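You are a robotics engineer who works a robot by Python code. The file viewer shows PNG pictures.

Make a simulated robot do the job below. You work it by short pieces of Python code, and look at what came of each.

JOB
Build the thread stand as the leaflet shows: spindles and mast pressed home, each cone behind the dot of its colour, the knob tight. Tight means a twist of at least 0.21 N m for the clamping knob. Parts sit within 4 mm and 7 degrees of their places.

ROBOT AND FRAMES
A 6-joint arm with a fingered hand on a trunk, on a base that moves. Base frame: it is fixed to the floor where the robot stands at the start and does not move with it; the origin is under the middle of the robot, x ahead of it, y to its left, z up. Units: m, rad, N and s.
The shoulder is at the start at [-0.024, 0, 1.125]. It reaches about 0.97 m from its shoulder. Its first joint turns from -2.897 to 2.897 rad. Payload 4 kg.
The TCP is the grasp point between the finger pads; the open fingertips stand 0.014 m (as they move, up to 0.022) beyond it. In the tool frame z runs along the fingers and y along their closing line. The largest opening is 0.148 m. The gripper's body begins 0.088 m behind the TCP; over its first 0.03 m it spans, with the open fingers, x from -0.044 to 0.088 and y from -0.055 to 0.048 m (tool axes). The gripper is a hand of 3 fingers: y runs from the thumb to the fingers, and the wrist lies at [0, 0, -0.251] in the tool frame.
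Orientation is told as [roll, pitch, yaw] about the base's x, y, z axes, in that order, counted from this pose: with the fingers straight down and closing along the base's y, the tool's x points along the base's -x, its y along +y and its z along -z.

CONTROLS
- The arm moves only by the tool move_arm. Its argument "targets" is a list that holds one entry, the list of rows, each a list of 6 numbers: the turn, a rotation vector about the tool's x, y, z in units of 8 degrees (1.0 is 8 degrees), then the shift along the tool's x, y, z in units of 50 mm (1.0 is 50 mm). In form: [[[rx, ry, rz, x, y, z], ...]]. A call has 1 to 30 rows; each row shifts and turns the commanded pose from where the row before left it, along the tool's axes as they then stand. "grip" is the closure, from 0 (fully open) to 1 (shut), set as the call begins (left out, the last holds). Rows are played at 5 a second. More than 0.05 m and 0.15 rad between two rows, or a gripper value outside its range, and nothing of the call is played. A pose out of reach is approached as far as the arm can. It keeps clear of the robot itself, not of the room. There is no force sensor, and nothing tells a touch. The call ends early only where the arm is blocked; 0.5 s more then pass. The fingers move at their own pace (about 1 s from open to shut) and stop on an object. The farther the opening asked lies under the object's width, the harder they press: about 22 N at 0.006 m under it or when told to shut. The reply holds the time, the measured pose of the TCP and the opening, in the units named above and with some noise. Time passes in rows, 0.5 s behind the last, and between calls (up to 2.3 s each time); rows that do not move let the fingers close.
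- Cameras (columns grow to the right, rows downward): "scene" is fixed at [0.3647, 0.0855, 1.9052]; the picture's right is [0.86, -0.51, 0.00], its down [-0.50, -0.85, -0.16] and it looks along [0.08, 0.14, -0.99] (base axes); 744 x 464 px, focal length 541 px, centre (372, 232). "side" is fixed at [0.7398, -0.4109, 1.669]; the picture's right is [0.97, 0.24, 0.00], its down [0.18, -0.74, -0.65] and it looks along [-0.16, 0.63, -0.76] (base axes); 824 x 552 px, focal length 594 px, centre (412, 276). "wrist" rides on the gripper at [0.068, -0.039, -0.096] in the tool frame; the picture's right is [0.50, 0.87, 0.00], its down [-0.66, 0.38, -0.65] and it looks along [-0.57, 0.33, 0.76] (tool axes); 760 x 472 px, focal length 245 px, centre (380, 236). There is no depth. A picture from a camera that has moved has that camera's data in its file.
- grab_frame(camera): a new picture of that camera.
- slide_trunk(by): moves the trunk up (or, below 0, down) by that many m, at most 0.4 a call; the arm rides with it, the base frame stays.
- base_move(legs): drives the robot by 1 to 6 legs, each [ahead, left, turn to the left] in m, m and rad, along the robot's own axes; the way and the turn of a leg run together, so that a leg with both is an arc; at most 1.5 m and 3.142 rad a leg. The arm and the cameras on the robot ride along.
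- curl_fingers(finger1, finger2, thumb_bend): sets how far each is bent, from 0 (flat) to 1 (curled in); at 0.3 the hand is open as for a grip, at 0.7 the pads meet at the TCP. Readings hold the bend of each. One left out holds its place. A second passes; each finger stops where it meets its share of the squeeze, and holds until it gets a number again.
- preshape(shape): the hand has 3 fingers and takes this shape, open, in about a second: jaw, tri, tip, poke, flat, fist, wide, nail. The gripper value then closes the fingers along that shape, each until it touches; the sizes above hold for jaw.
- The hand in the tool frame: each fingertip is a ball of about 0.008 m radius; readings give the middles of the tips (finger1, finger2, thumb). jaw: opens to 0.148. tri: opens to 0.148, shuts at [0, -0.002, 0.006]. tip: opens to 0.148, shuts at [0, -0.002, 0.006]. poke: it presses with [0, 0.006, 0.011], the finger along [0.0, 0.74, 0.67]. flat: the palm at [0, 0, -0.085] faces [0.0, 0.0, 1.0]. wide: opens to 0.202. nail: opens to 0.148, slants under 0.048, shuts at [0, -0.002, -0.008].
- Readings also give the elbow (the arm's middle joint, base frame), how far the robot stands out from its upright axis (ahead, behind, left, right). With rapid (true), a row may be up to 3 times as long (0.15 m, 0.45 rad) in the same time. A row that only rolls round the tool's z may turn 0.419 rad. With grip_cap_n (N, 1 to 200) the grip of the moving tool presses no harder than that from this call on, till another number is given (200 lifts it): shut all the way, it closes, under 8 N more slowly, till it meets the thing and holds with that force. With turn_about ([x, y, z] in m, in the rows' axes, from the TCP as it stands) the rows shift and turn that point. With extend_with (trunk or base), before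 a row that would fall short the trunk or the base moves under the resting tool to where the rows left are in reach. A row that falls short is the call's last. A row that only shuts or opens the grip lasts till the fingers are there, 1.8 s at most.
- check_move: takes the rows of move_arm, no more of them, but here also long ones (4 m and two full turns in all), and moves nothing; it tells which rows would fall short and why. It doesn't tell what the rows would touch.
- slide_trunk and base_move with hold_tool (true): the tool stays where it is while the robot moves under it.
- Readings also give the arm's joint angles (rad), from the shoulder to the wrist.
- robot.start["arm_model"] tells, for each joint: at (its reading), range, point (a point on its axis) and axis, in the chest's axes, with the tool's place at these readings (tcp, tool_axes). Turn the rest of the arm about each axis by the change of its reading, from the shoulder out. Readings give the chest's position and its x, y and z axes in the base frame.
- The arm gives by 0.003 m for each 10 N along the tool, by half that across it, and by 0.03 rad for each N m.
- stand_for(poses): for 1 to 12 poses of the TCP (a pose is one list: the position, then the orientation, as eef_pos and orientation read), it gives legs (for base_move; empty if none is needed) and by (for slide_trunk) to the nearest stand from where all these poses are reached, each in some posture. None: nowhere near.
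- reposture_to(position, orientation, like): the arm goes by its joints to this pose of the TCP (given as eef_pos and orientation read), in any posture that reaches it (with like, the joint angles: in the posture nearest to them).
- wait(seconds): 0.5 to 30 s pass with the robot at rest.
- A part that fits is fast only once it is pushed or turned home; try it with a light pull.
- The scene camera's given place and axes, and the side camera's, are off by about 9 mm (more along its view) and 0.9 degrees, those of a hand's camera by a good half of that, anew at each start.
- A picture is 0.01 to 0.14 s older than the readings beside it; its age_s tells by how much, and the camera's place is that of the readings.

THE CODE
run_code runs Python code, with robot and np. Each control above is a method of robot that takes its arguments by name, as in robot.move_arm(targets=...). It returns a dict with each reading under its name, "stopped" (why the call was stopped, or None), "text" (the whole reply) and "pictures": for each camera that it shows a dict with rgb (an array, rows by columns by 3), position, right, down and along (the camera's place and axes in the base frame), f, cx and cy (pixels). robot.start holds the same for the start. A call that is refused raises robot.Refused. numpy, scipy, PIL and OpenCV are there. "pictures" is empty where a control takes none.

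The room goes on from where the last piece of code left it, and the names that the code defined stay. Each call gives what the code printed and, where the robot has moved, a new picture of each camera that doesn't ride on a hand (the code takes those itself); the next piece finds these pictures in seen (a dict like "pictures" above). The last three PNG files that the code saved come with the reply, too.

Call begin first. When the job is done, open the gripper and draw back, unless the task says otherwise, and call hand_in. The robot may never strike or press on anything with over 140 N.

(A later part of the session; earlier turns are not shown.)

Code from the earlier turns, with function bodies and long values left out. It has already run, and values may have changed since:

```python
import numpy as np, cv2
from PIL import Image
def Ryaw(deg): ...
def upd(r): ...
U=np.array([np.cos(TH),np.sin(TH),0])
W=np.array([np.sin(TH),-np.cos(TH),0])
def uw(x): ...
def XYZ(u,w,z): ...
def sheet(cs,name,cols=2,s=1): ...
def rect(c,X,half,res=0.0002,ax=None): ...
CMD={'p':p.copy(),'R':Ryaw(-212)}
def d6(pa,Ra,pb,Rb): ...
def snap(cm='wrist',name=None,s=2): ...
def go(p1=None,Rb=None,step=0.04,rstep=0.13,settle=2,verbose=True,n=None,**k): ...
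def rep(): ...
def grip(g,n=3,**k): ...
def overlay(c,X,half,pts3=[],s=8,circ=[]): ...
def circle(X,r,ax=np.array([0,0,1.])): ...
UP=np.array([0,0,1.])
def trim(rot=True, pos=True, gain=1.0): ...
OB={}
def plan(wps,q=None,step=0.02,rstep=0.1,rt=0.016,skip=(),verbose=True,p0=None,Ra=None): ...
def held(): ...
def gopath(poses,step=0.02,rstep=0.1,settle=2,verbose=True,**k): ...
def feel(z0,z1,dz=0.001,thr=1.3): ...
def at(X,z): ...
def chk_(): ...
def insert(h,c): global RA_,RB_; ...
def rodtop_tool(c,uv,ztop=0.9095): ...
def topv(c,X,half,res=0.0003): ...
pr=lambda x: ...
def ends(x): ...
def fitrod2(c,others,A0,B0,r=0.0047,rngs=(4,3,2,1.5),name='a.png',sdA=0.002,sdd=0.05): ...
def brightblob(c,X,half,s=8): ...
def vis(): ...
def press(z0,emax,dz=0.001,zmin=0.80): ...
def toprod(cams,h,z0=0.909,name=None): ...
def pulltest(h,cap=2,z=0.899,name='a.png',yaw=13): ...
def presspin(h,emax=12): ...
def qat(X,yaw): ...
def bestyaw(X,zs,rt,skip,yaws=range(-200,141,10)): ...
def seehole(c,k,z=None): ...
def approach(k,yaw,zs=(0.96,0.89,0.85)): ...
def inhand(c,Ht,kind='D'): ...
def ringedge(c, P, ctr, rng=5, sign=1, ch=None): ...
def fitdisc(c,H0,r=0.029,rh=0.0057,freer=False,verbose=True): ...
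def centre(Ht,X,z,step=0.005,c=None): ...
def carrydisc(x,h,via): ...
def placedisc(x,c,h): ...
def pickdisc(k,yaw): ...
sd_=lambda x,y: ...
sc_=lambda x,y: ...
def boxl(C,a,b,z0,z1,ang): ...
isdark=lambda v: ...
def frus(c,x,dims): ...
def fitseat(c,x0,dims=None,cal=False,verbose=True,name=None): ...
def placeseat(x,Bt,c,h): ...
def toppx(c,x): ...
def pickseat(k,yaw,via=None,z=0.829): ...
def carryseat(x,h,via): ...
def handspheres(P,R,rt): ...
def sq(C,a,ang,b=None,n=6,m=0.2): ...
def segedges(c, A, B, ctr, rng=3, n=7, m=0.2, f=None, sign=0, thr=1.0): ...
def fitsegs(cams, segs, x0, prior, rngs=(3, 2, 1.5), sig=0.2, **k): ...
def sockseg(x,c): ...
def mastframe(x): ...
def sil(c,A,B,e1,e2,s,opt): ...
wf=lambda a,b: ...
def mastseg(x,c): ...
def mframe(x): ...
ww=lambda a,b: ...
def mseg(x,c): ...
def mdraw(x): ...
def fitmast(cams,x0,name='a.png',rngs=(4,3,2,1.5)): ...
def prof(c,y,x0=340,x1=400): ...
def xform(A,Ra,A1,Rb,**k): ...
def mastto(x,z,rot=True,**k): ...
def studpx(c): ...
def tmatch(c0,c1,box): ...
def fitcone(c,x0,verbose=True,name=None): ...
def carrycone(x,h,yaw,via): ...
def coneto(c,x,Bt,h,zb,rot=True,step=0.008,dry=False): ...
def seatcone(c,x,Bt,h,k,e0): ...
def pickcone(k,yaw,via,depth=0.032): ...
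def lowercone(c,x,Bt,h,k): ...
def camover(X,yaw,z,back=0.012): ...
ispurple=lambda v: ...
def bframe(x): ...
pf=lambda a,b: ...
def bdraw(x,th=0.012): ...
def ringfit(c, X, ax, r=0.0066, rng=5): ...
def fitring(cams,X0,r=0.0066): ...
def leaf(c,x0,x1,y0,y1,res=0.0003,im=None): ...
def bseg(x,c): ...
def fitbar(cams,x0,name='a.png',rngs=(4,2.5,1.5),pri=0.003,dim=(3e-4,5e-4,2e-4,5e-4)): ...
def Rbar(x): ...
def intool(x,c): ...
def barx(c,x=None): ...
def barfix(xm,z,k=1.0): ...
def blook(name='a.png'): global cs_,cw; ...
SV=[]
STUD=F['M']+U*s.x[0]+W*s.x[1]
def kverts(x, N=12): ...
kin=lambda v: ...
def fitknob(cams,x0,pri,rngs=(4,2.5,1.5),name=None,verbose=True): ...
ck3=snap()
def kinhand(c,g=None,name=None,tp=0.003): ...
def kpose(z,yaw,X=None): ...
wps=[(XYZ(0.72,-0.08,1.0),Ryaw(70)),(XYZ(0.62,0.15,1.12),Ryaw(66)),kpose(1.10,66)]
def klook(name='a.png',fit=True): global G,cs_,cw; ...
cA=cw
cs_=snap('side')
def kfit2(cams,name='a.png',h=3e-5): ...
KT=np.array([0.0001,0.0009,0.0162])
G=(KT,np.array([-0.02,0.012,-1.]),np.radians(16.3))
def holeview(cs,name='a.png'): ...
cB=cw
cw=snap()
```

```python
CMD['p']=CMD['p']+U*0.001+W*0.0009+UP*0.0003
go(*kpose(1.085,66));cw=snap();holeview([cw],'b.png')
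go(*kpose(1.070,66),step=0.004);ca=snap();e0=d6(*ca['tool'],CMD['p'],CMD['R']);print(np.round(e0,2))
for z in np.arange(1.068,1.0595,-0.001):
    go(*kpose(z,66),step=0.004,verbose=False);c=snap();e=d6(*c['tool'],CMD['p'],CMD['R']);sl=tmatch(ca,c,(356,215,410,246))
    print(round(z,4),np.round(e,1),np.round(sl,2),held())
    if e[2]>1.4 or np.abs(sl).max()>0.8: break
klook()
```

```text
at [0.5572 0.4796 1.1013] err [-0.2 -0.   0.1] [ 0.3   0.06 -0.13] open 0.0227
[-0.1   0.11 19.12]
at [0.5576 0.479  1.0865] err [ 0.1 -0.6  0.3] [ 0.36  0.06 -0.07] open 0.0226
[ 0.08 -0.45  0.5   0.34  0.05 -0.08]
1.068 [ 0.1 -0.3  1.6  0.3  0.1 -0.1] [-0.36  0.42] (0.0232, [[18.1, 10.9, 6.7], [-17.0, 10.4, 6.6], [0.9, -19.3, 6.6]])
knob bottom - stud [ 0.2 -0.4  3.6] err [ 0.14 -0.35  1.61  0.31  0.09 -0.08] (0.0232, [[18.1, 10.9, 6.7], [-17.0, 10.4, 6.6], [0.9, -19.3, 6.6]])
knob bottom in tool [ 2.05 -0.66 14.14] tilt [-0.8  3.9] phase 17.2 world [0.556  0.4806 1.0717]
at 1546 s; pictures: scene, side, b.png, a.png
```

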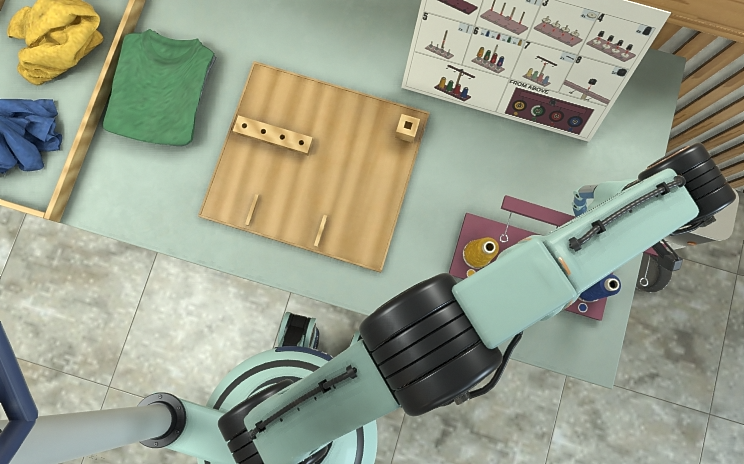

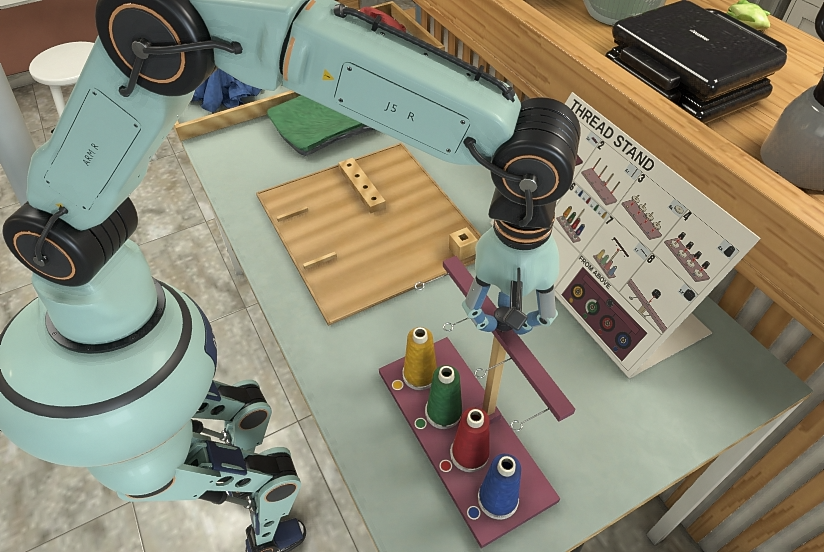

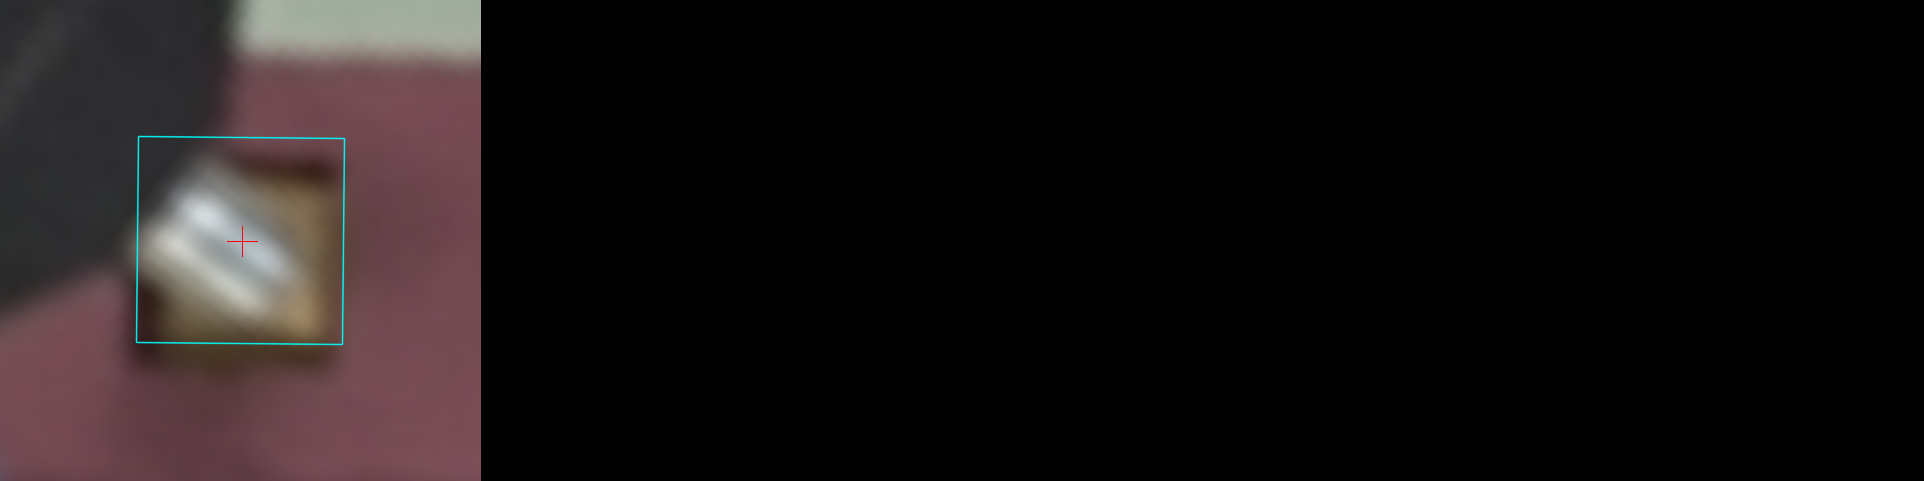

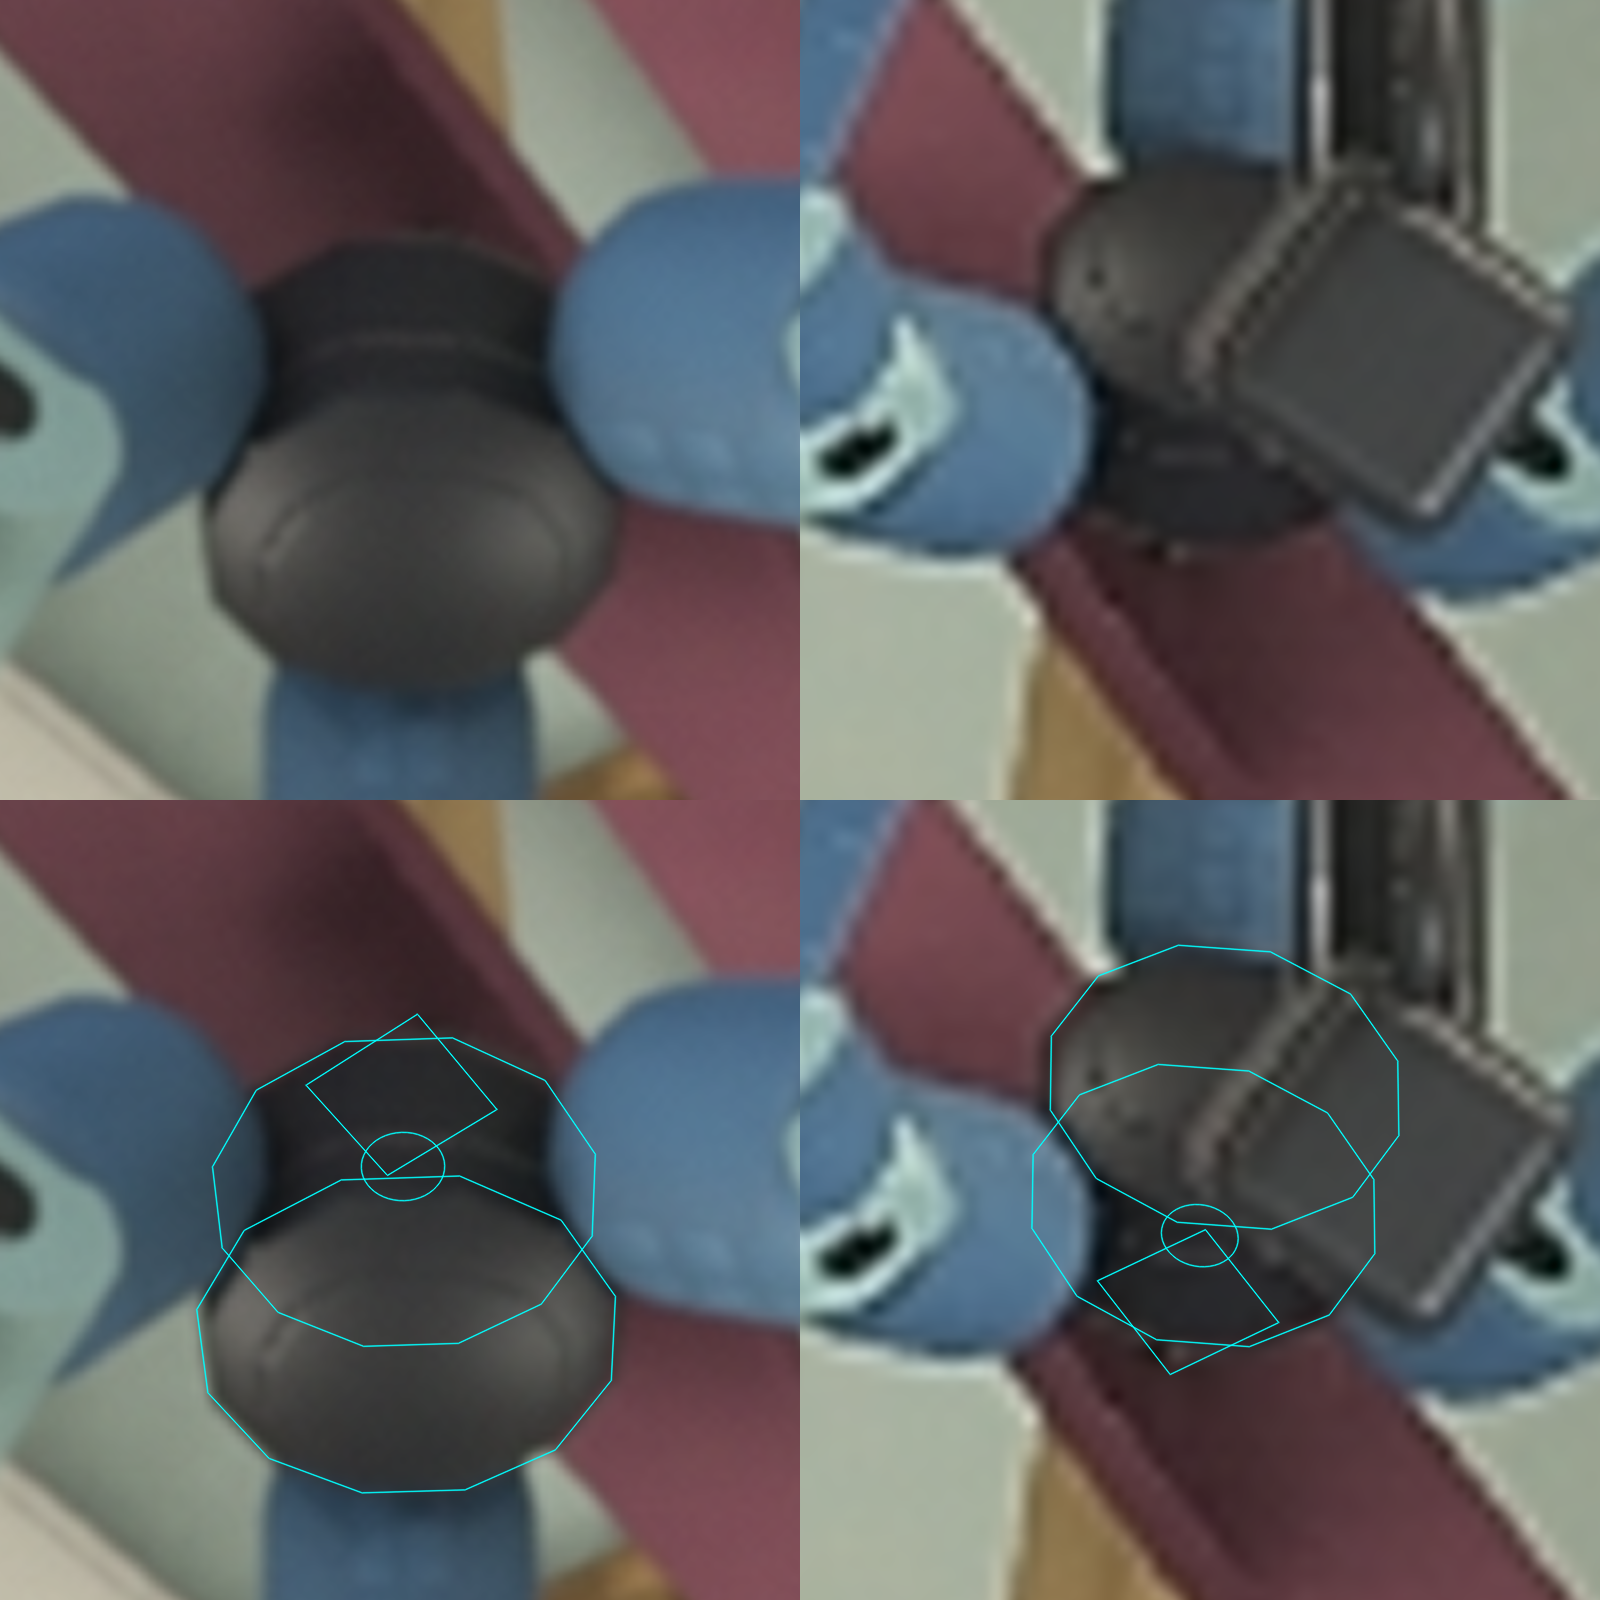

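```python
go(*kpose(1.085,66),step=0.005);v1=snap();upd(robot.wait(seconds=0.5));v2=snap();print(held())
print(tmatch(ca,v1,(356,215,410,246)),tmatch(cA,v1,(356,215,410,246)))
holeview([cA,v1,v2],'a.png')
Image.fromarray(cv2.resize(v2['rgb'],None,fx=2,fy=2,interpolation=cv2.INTER_CUBIC)).save('b.png')
kinhand(v2,(KT,np.array([-0.02,0.012,-1.]),np.radians(16.3)));
```

```text
at [0.5571 0.4793 1.1018] err [-0.3 -0.3  0.6] [ 0.21  0.13 -0.13] open 0.0232
(0.0232, [[18.1, 10.9, 6.7], [-17.0, 10.4, 6.6], [0.9, -19.3, 6.6]])
[-0.703  -0.0477] [0.3195 0.0572]
[ 0.5   0.46 19.83]
[ 0.08 -0.15 19.76]
[ 0.07 -0.2  19.77]
knob bottom in tool [ 0.24  0.31 16.14] tilt [-1.8  4.4] phase 17.6 world [0.5572 0.4792 1.0858]
at 1547 s; pictures: scene, side, a.png, b.png
```

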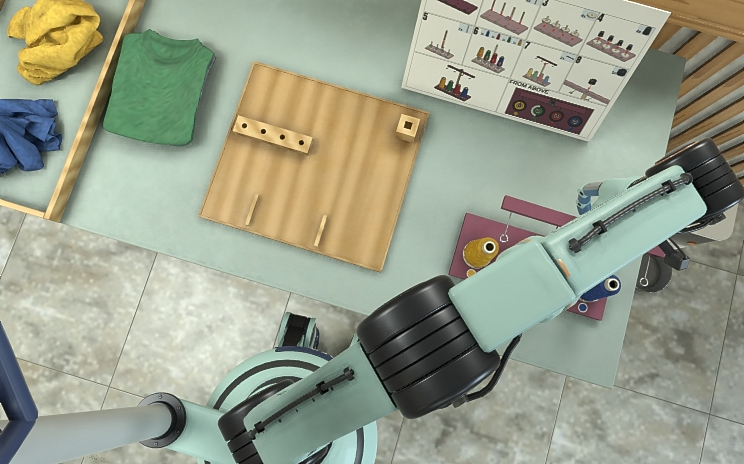

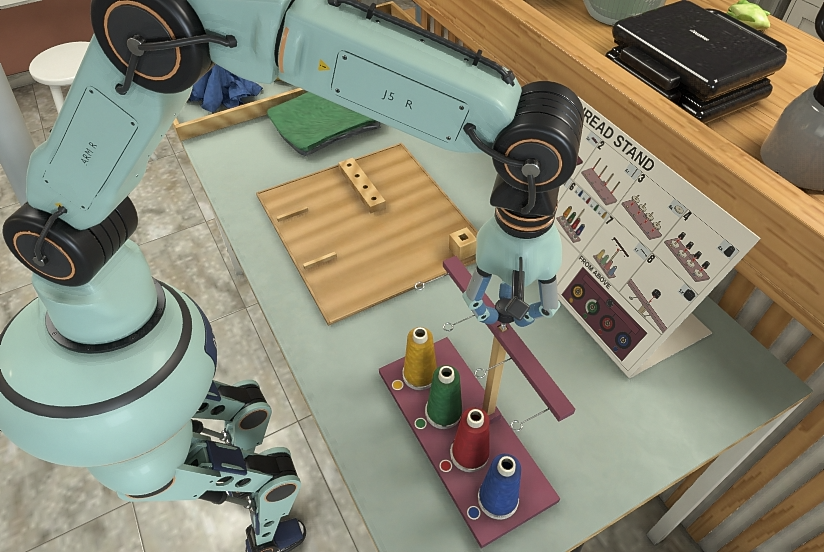

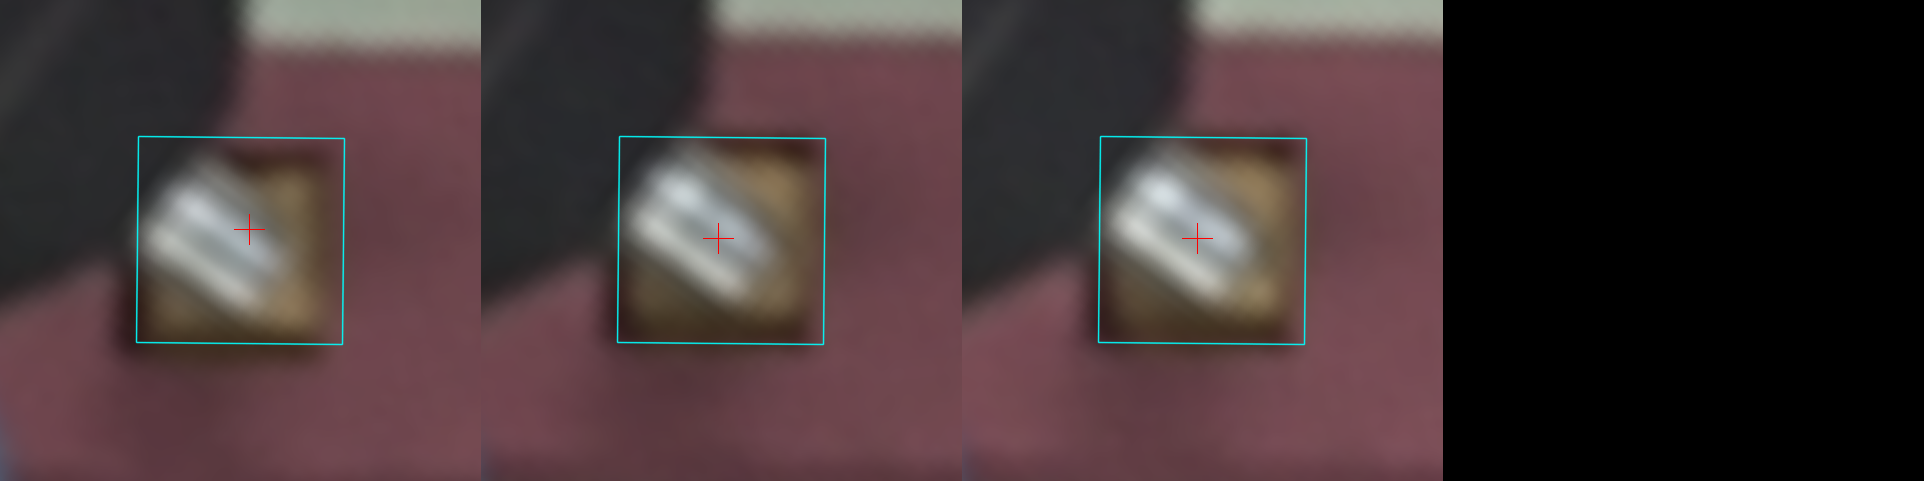

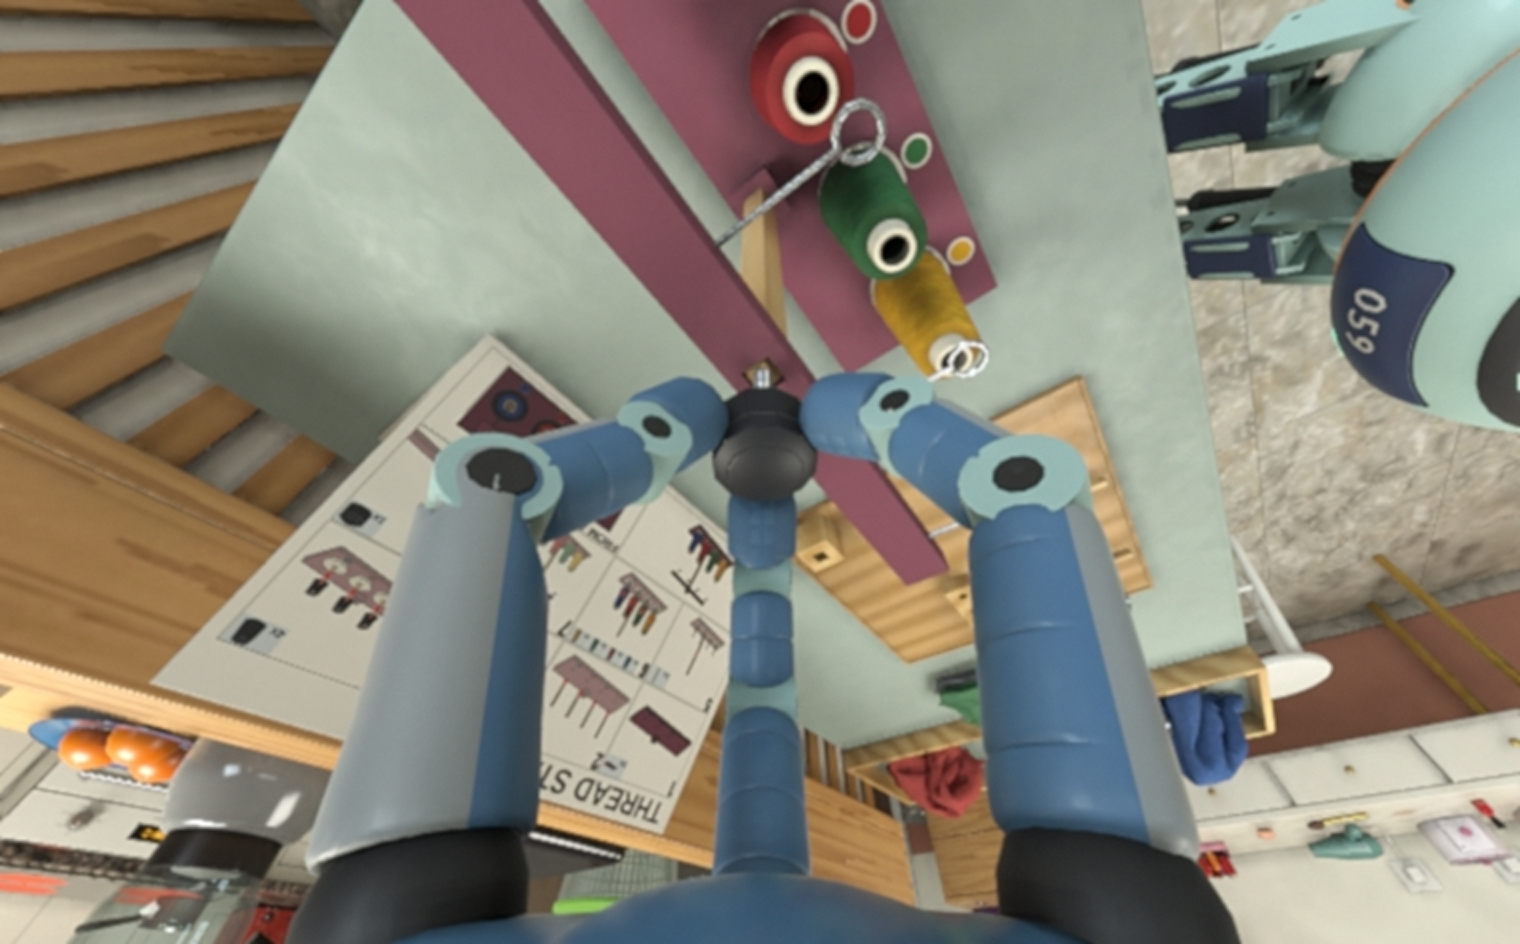

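```python
G=(KT,np.array([-0.02,0.04,-1.]),np.radians(17))
grip(1.0,n=6,grip_cap_n=9);v3=snap();kinhand(v3,G)
gs=[];ims=[]
for y in(-45,-75):
    go(*kpose(1.085,y));cw=snap();cs_=snap('side');print(held())
    gs.append(kfit2([cw,cs_],name='a.png' if y==-45 else 'b.png'));kinhand(cw,G)
```

```text
grip 1.0 open 0.0232 bend [0.64, 0.64, 0.64] tips [[17.0, 9.8, 5.0], [-16.6, 9.4, 6.4], [0.1, -17.6, 5.7]]
knob bottom in tool [ 0.23  0.21 15.84] tilt [-3.5  4. ] phase 17.1 world [0.5572 0.4793 1.0861]
at [0.5564 0.4792 1.1012] err [ 0.3  0.2 -0. ] [0.05 0.38 0.01] open 0.0229
(0.0229, [[16.3, 9.4, 5.5], [-17.3, 9.3, 5.3], [0.1, -17.6, 5.7]])
knob [0.5567 0.4787 1.0856] h,r [15.59 13.78] phase -28.4 tilt [3.7 0.9] [55, 27] rms 1.2
in tool [ 0.34  0.34 15.61] [-1.   4.1]
knob bottom in tool [ 0.03  0.48 15.92] tilt [-0.1  3.8] phase 16.4 world [0.5569 0.479  1.0853]
at [0.556  0.4776 1.1007] err [-0.1 -0.9 -0.5] [0.33 0.35 0.12] open 0.0224
(0.0224, [[16.3, 9.4, 5.5], [-17.2, 10.8, 5.3], [0.1, -17.6, 5.7]])
knob [0.5562 0.4771 1.0856] h,r [15.6  13.82] phase -59.3 tilt [4.4 6.2] [61, 26] rms 1.25
in tool [ 0.6  -0.03 15.52] [-3.  7.]
knob bottom in tool [ 0.44 -0.02 15.39] tilt [-1.   6.1] phase 15.4 world [0.5561 0.4772 1.0857]
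at 1554 s; pictures: scene, side, a.png, b.png
```

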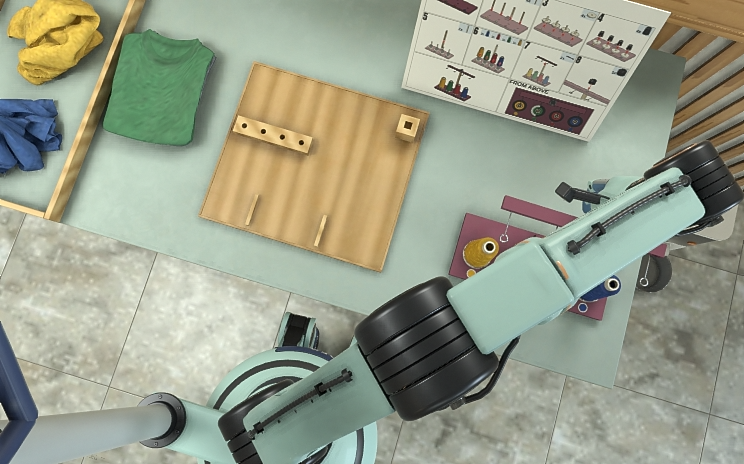

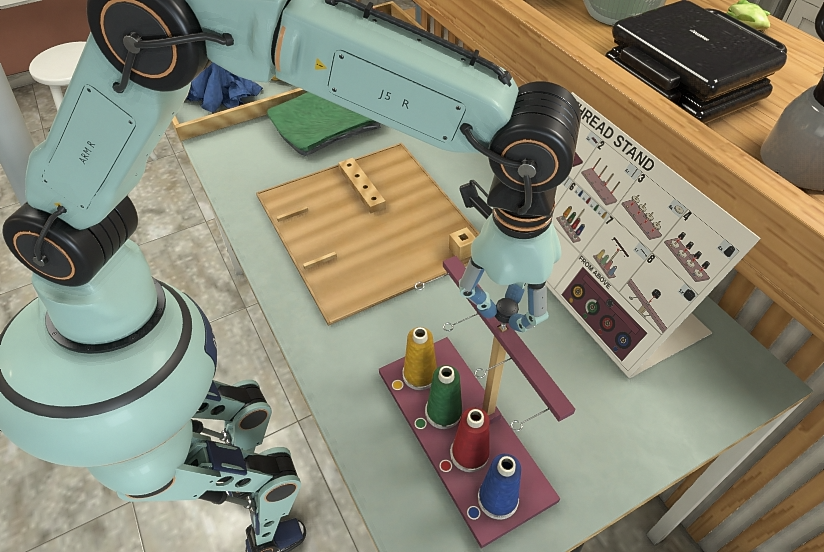

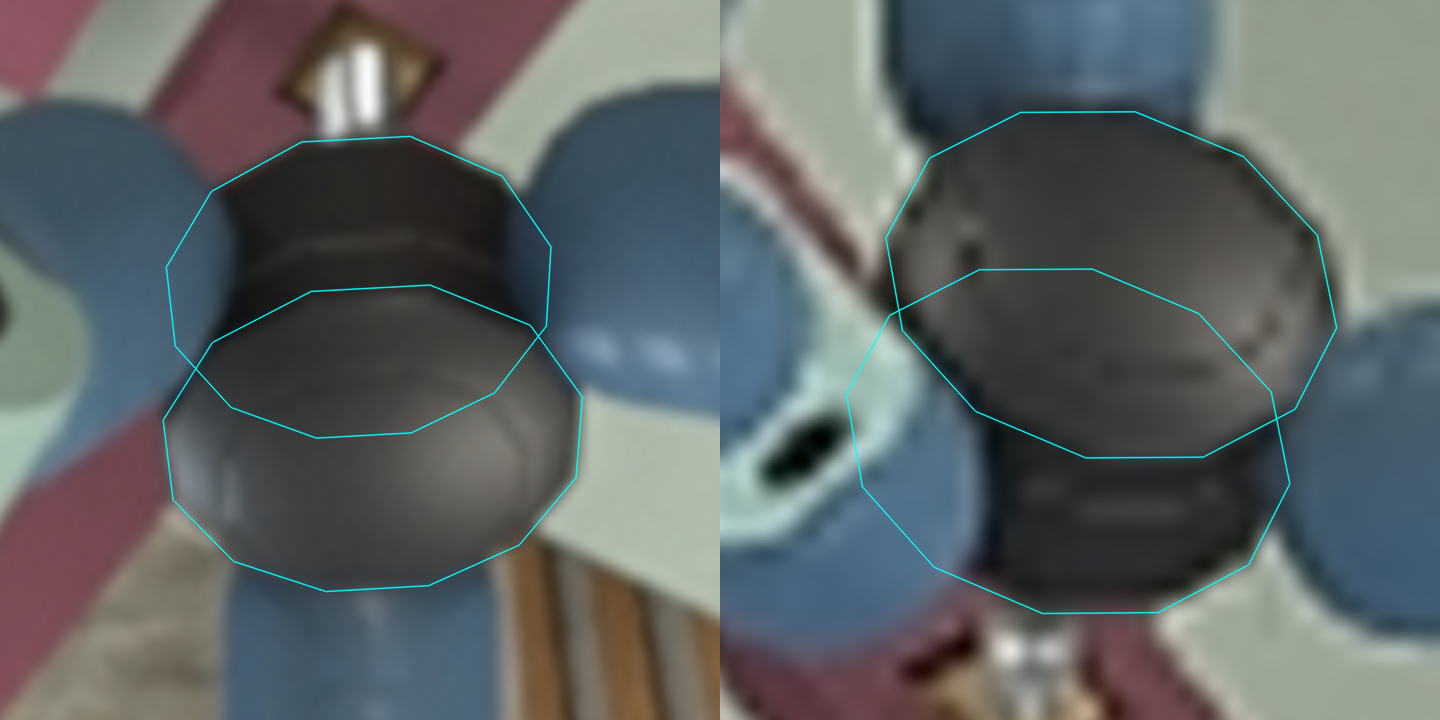

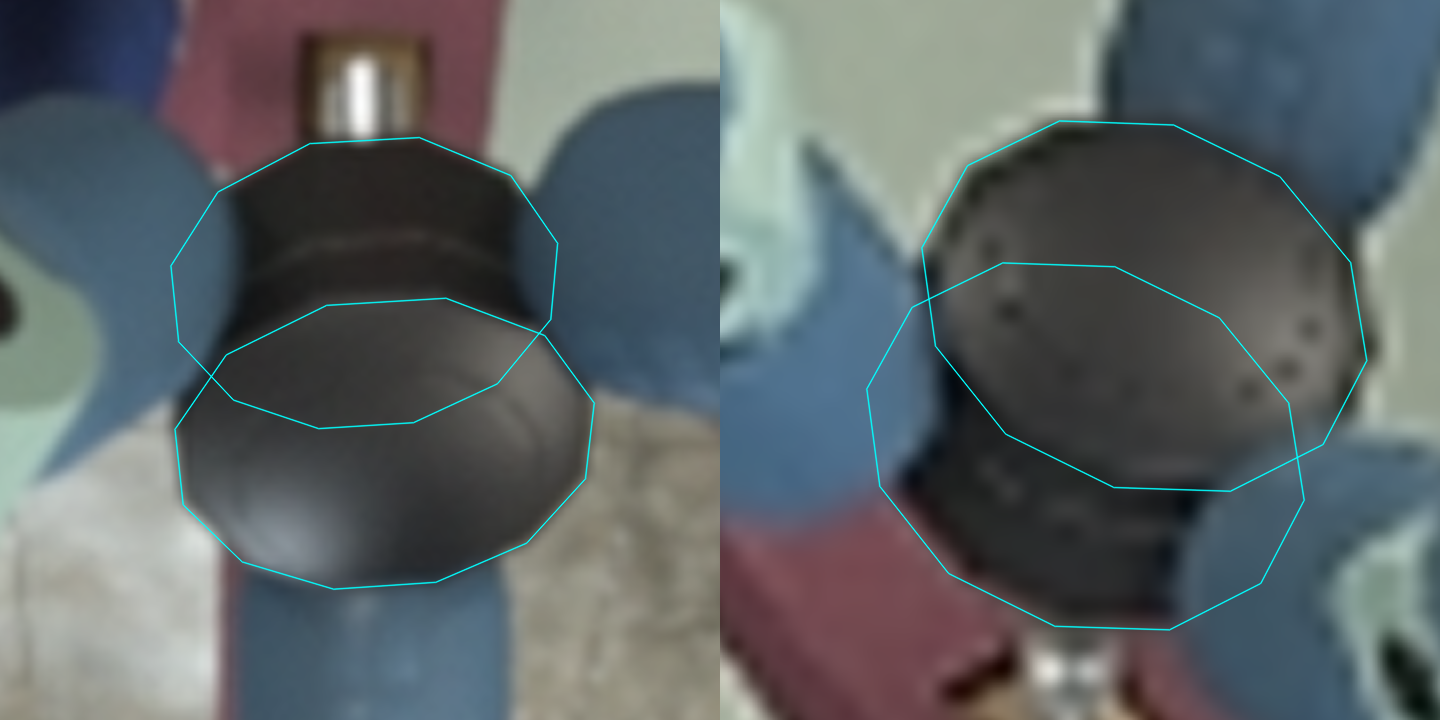

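```python
G=gs[-1]
KP=XYZ(0.69,0.03,0.807)
wps=[(XYZ(0.60,0.42,1.11),Ryaw(-75)),(XYZ(0.66,0.15,1.10),Ryaw(-75)),(at(KP,0.95),Ryaw(-75)),(at(KP,0.835),Ryaw(-75))]
plan(wps,rt=0.022)
gopath(wps) if False else [go(*w_,step=0.03,settle=0,verbose=False) for w_ in wps]
rep();cw=snap();print(held());G=kinhand(cw,G,name='a.png')
```

```text
[0.6  0.42 1.11] q [ 0.62  0.45  1.3   0.08  1.29 -0.16] ikerr 0.0 dq 0.04 [(('f1', 'mast'), 24), (('f2', 'mast'), 27), (('f2', 'bar6'), 33)]
[0.66 0.15 1.1 ] q [0.09 0.34 1.48 0.01 1.19 0.39] ikerr 0.0 dq 0.04 [(('f2', 'bar2'), 41), (('f2', 'bar3'), 42), (('f2', 'bar1'), 42)]
[0.69 0.03 0.95] q [-0.13  0.58  1.52 -0.02  0.91  0.63] ikerr 0.0 dq 0.03 [(('f1', 'mblk0'), 118), (('f1', 'mblk3'), 120), (('f1', 'mblk5'), 123)]
[0.69  0.03  0.835] q [-0.13  0.78  1.53 -0.03  0.7   0.63] ikerr 0.0 dq 0.04 [(('f2', 'table'), 22), (('f1', 'table'), 22), (('f0', 'table'), 22)]
at [0.6897 0.0272 0.8385] err [-0.3 -2.8  3.5] [0.26 0.37 0.23] open 0.0228
(0.0228, [[16.7, 11.1, 5.6], [-17.3, 10.1, 5.0], [0.1, -17.6, 5.7]])
knob bottom in tool [ 0.59  0.07 15.35] tilt [-2.1  6.2] phase 15.3 world [0.6903 0.0267 0.8232]
at 1560 s; pictures: scene, side, a.png
```

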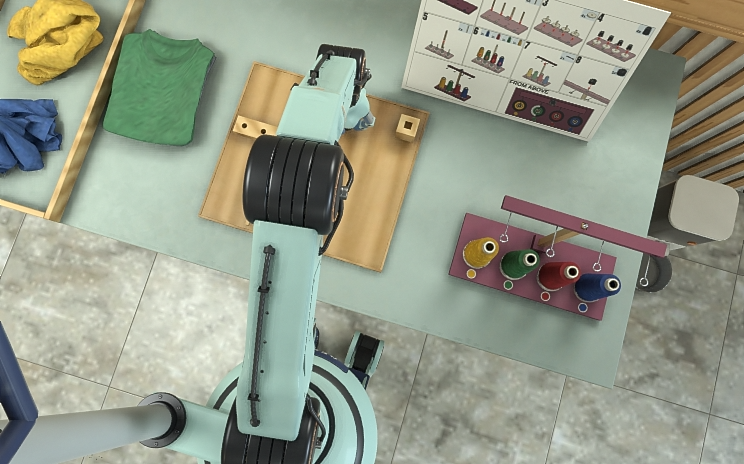

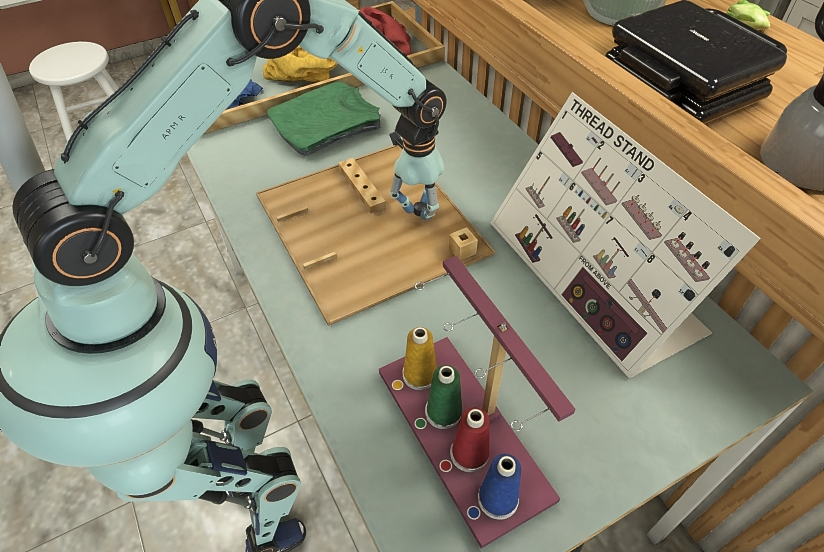

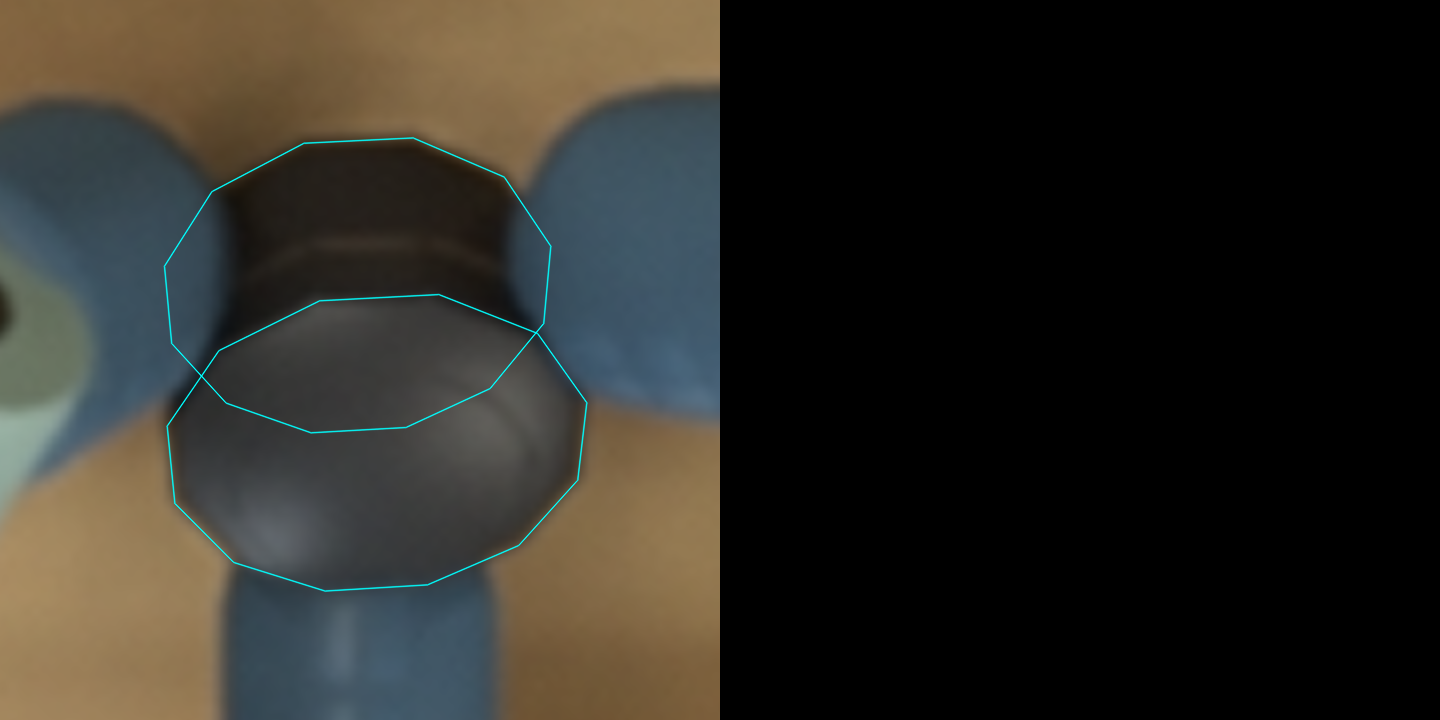

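```python
trim(gain=1.0);P=CMD['p'].copy()
go(at(P,0.827),step=0.004);feel(0.825,0.821,thr=1.2)
grip(0.765,n=5);go(at(P,0.826),step=0.004);c=snap()
x,_=fitknob([c],np.r_[uw(at(P,0.807)),0.0156,0.01378,np.radians(-60)/10,0,0],np.array([3e-3,3e-3,2e-4,1e-4,1e-4,0.02,1e-5,1e-5]),name='a.png')
KB=XYZ(x[0],x[1],0.807);print(uw(KB-P)*1000)
```

```text
at [0.6902 0.0284 0.8262] err [ 0.4  1.2 -0.8] [ 0.    0.06 -0.  ] open 0.0228
0.825 [ 0.5  1.2 -0.4  0.   0.1 -0. ] 0.0228
0.824 [ 0.1  0.7 -0.5  0.   0.1  0. ] 0.0228
0.823 [ 0.1 -0.  -0.8 -0.   0.1  0.1] 0.0236
0.822 [-0.1 -0.1  0.2 -0.   0.1  0. ] 0.0221
0.821 [-0.7  0.4  0.4 -0.1  0.1  0. ] 0.0224
grip 0.765 open 0.035 bend [0.6, 0.6, 0.61] tips [[23.2, 12.8, 5.3], [-22.6, 13.0, 5.9], [0.3, -26.1, 6.4]]
at [0.6896 0.0269 0.8247] err [-0.2 -0.4 -1.3] [ 0.02  0.05 -0.  ] open 0.0341
knob [0.6894 0.0265 0.807 ] h,r [15.69 13.63] phase -55.6 tilt [ 0. -0.] [132] rms 1.54
[ -0.4587  -0.7483 -31.5656]
at 1568 s; pictures: scene, side, a.png
```

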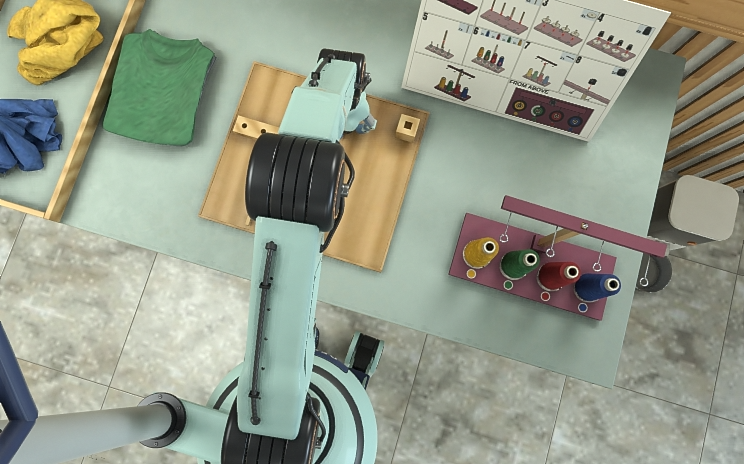

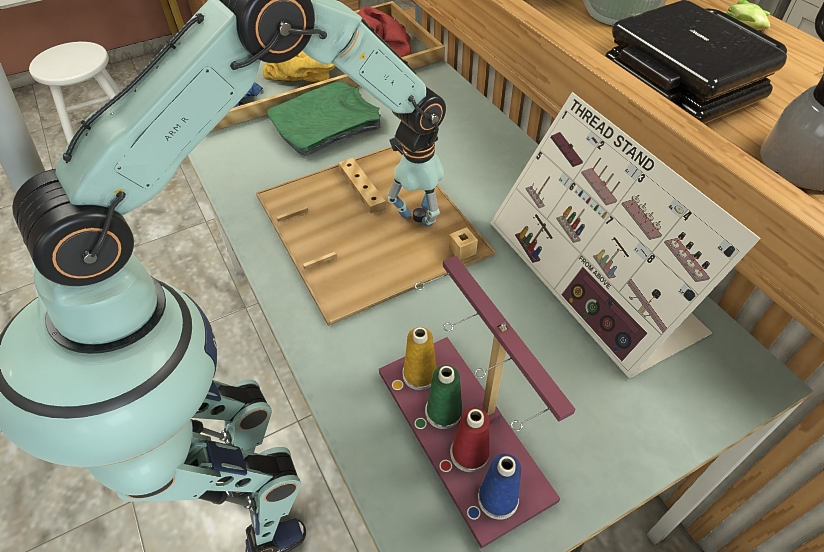

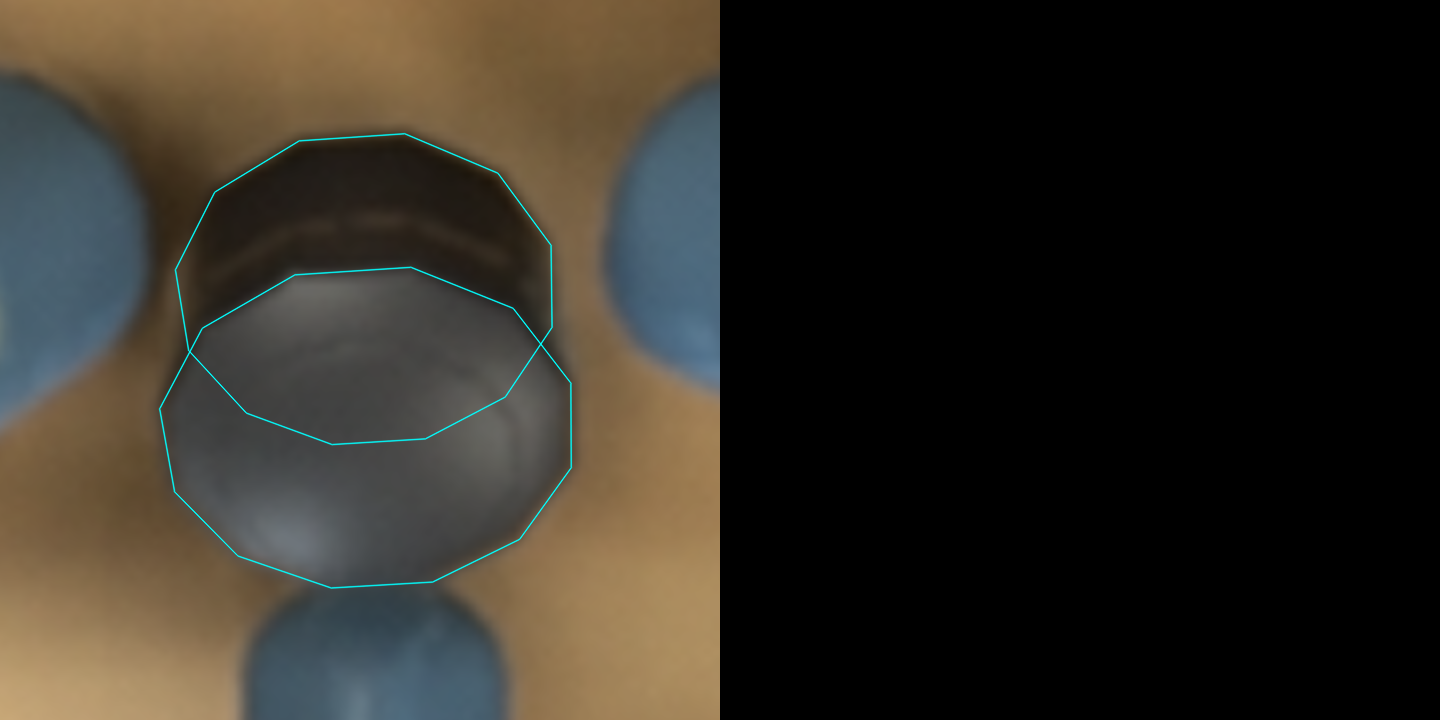

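```python
go(at(KB,0.824),Ryaw(-70.6),step=0.004);feel(0.822,0.8205,dz=0.0005,thr=0.5)
grip(1.0,n=10,grip_cap_n=5)
G=(np.array([0,0.001,0.0135]),np.array([0,0,-1.]),np.radians(15));G=kinhand(snap(),G)
go(CMD['p']+UP*0.008,step=0.004,verbose=False);print(held());G=kinhand(snap(),G)
for y in(-10,60,-40,40):
    go(None,Ryaw(y),verbose=False);print(held());G=kinhand(snap(),G,name='a.png')
```

```text
at [0.6891 0.0272 0.8238] err [-0.3  0.6 -0.2] [ 0.03 -0.39 -0.24] open 0.0341
0.822 [-0.3  0.7 -0.9  0.1 -0.4 -0.3] 0.0341
0.8215 [-0.1  0.6 -0.9  0.  -0.4 -0.4] 0.0341
0.821 [-0.3  0.7 -0.6  0.  -0.4 -0.3] 0.0342
0.8205 [ 0.2  0.4  0.3  0.1 -0.2 -0.4] 0.0328
grip 1.0 open 0.0244 bend [0.64, 0.64, 0.64] tips [[17.7, 8.9, 4.8], [-17.5, 11.0, 5.8], [0.1, -17.7, 5.5]]
knob bottom in tool [ 0.29  0.41 13.13] tilt [-0.9  1.8] phase 15.8 world [0.6894 0.0274 0.8076]
(0.0242, [[16.0, 10.2, 5.7], [-17.6, 9.6, 5.9], [0.1, -17.7, 5.5]])
knob bottom in tool [ 0.47  0.2  12.85] tilt [-1.8  2.2] phase 15.1 world [0.6889 0.0268 0.8146]
(0.0239, [[17.1, 9.6, 5.9], [-17.6, 9.6, 5.9], [0.1, -17.7, 5.5]])
knob bottom in tool [-0.12  1.1  13.97] tilt [-1.5  1.4] phase 15.2 world [0.6894 0.0267 0.813 ]
(0.0231, [[17.1, 9.6, 5.9], [-17.3, 10.1, 4.9], [-0.4, -18.5, 5.9]])
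knob bottom in tool [ 1.43  0.39 12.61] tilt [-1.8 -0.2] phase 16.6 world [0.6875 0.0274 0.8145]
(0.0224, [[17.1, 9.6, 5.9], [-16.4, 9.8, 6.9], [-0.4, -18.5, 5.9]])
knob bottom in tool [ 0.67  1.07 13.39] tilt [-2.9  0.1] phase 17.0 world [0.6896 0.0268 0.8136]
(0.0223, [[17.1, 9.6, 5.9], [-16.4, 9.8, 6.9], [-0.4, -18.5, 5.9]])
knob bottom in tool [ 1.41  0.45 12.67] tilt [-2.6  0.8] phase 15.8 world [0.687  0.0264 0.8144]
at 1586 s; pictures: scene, side, a.png
```

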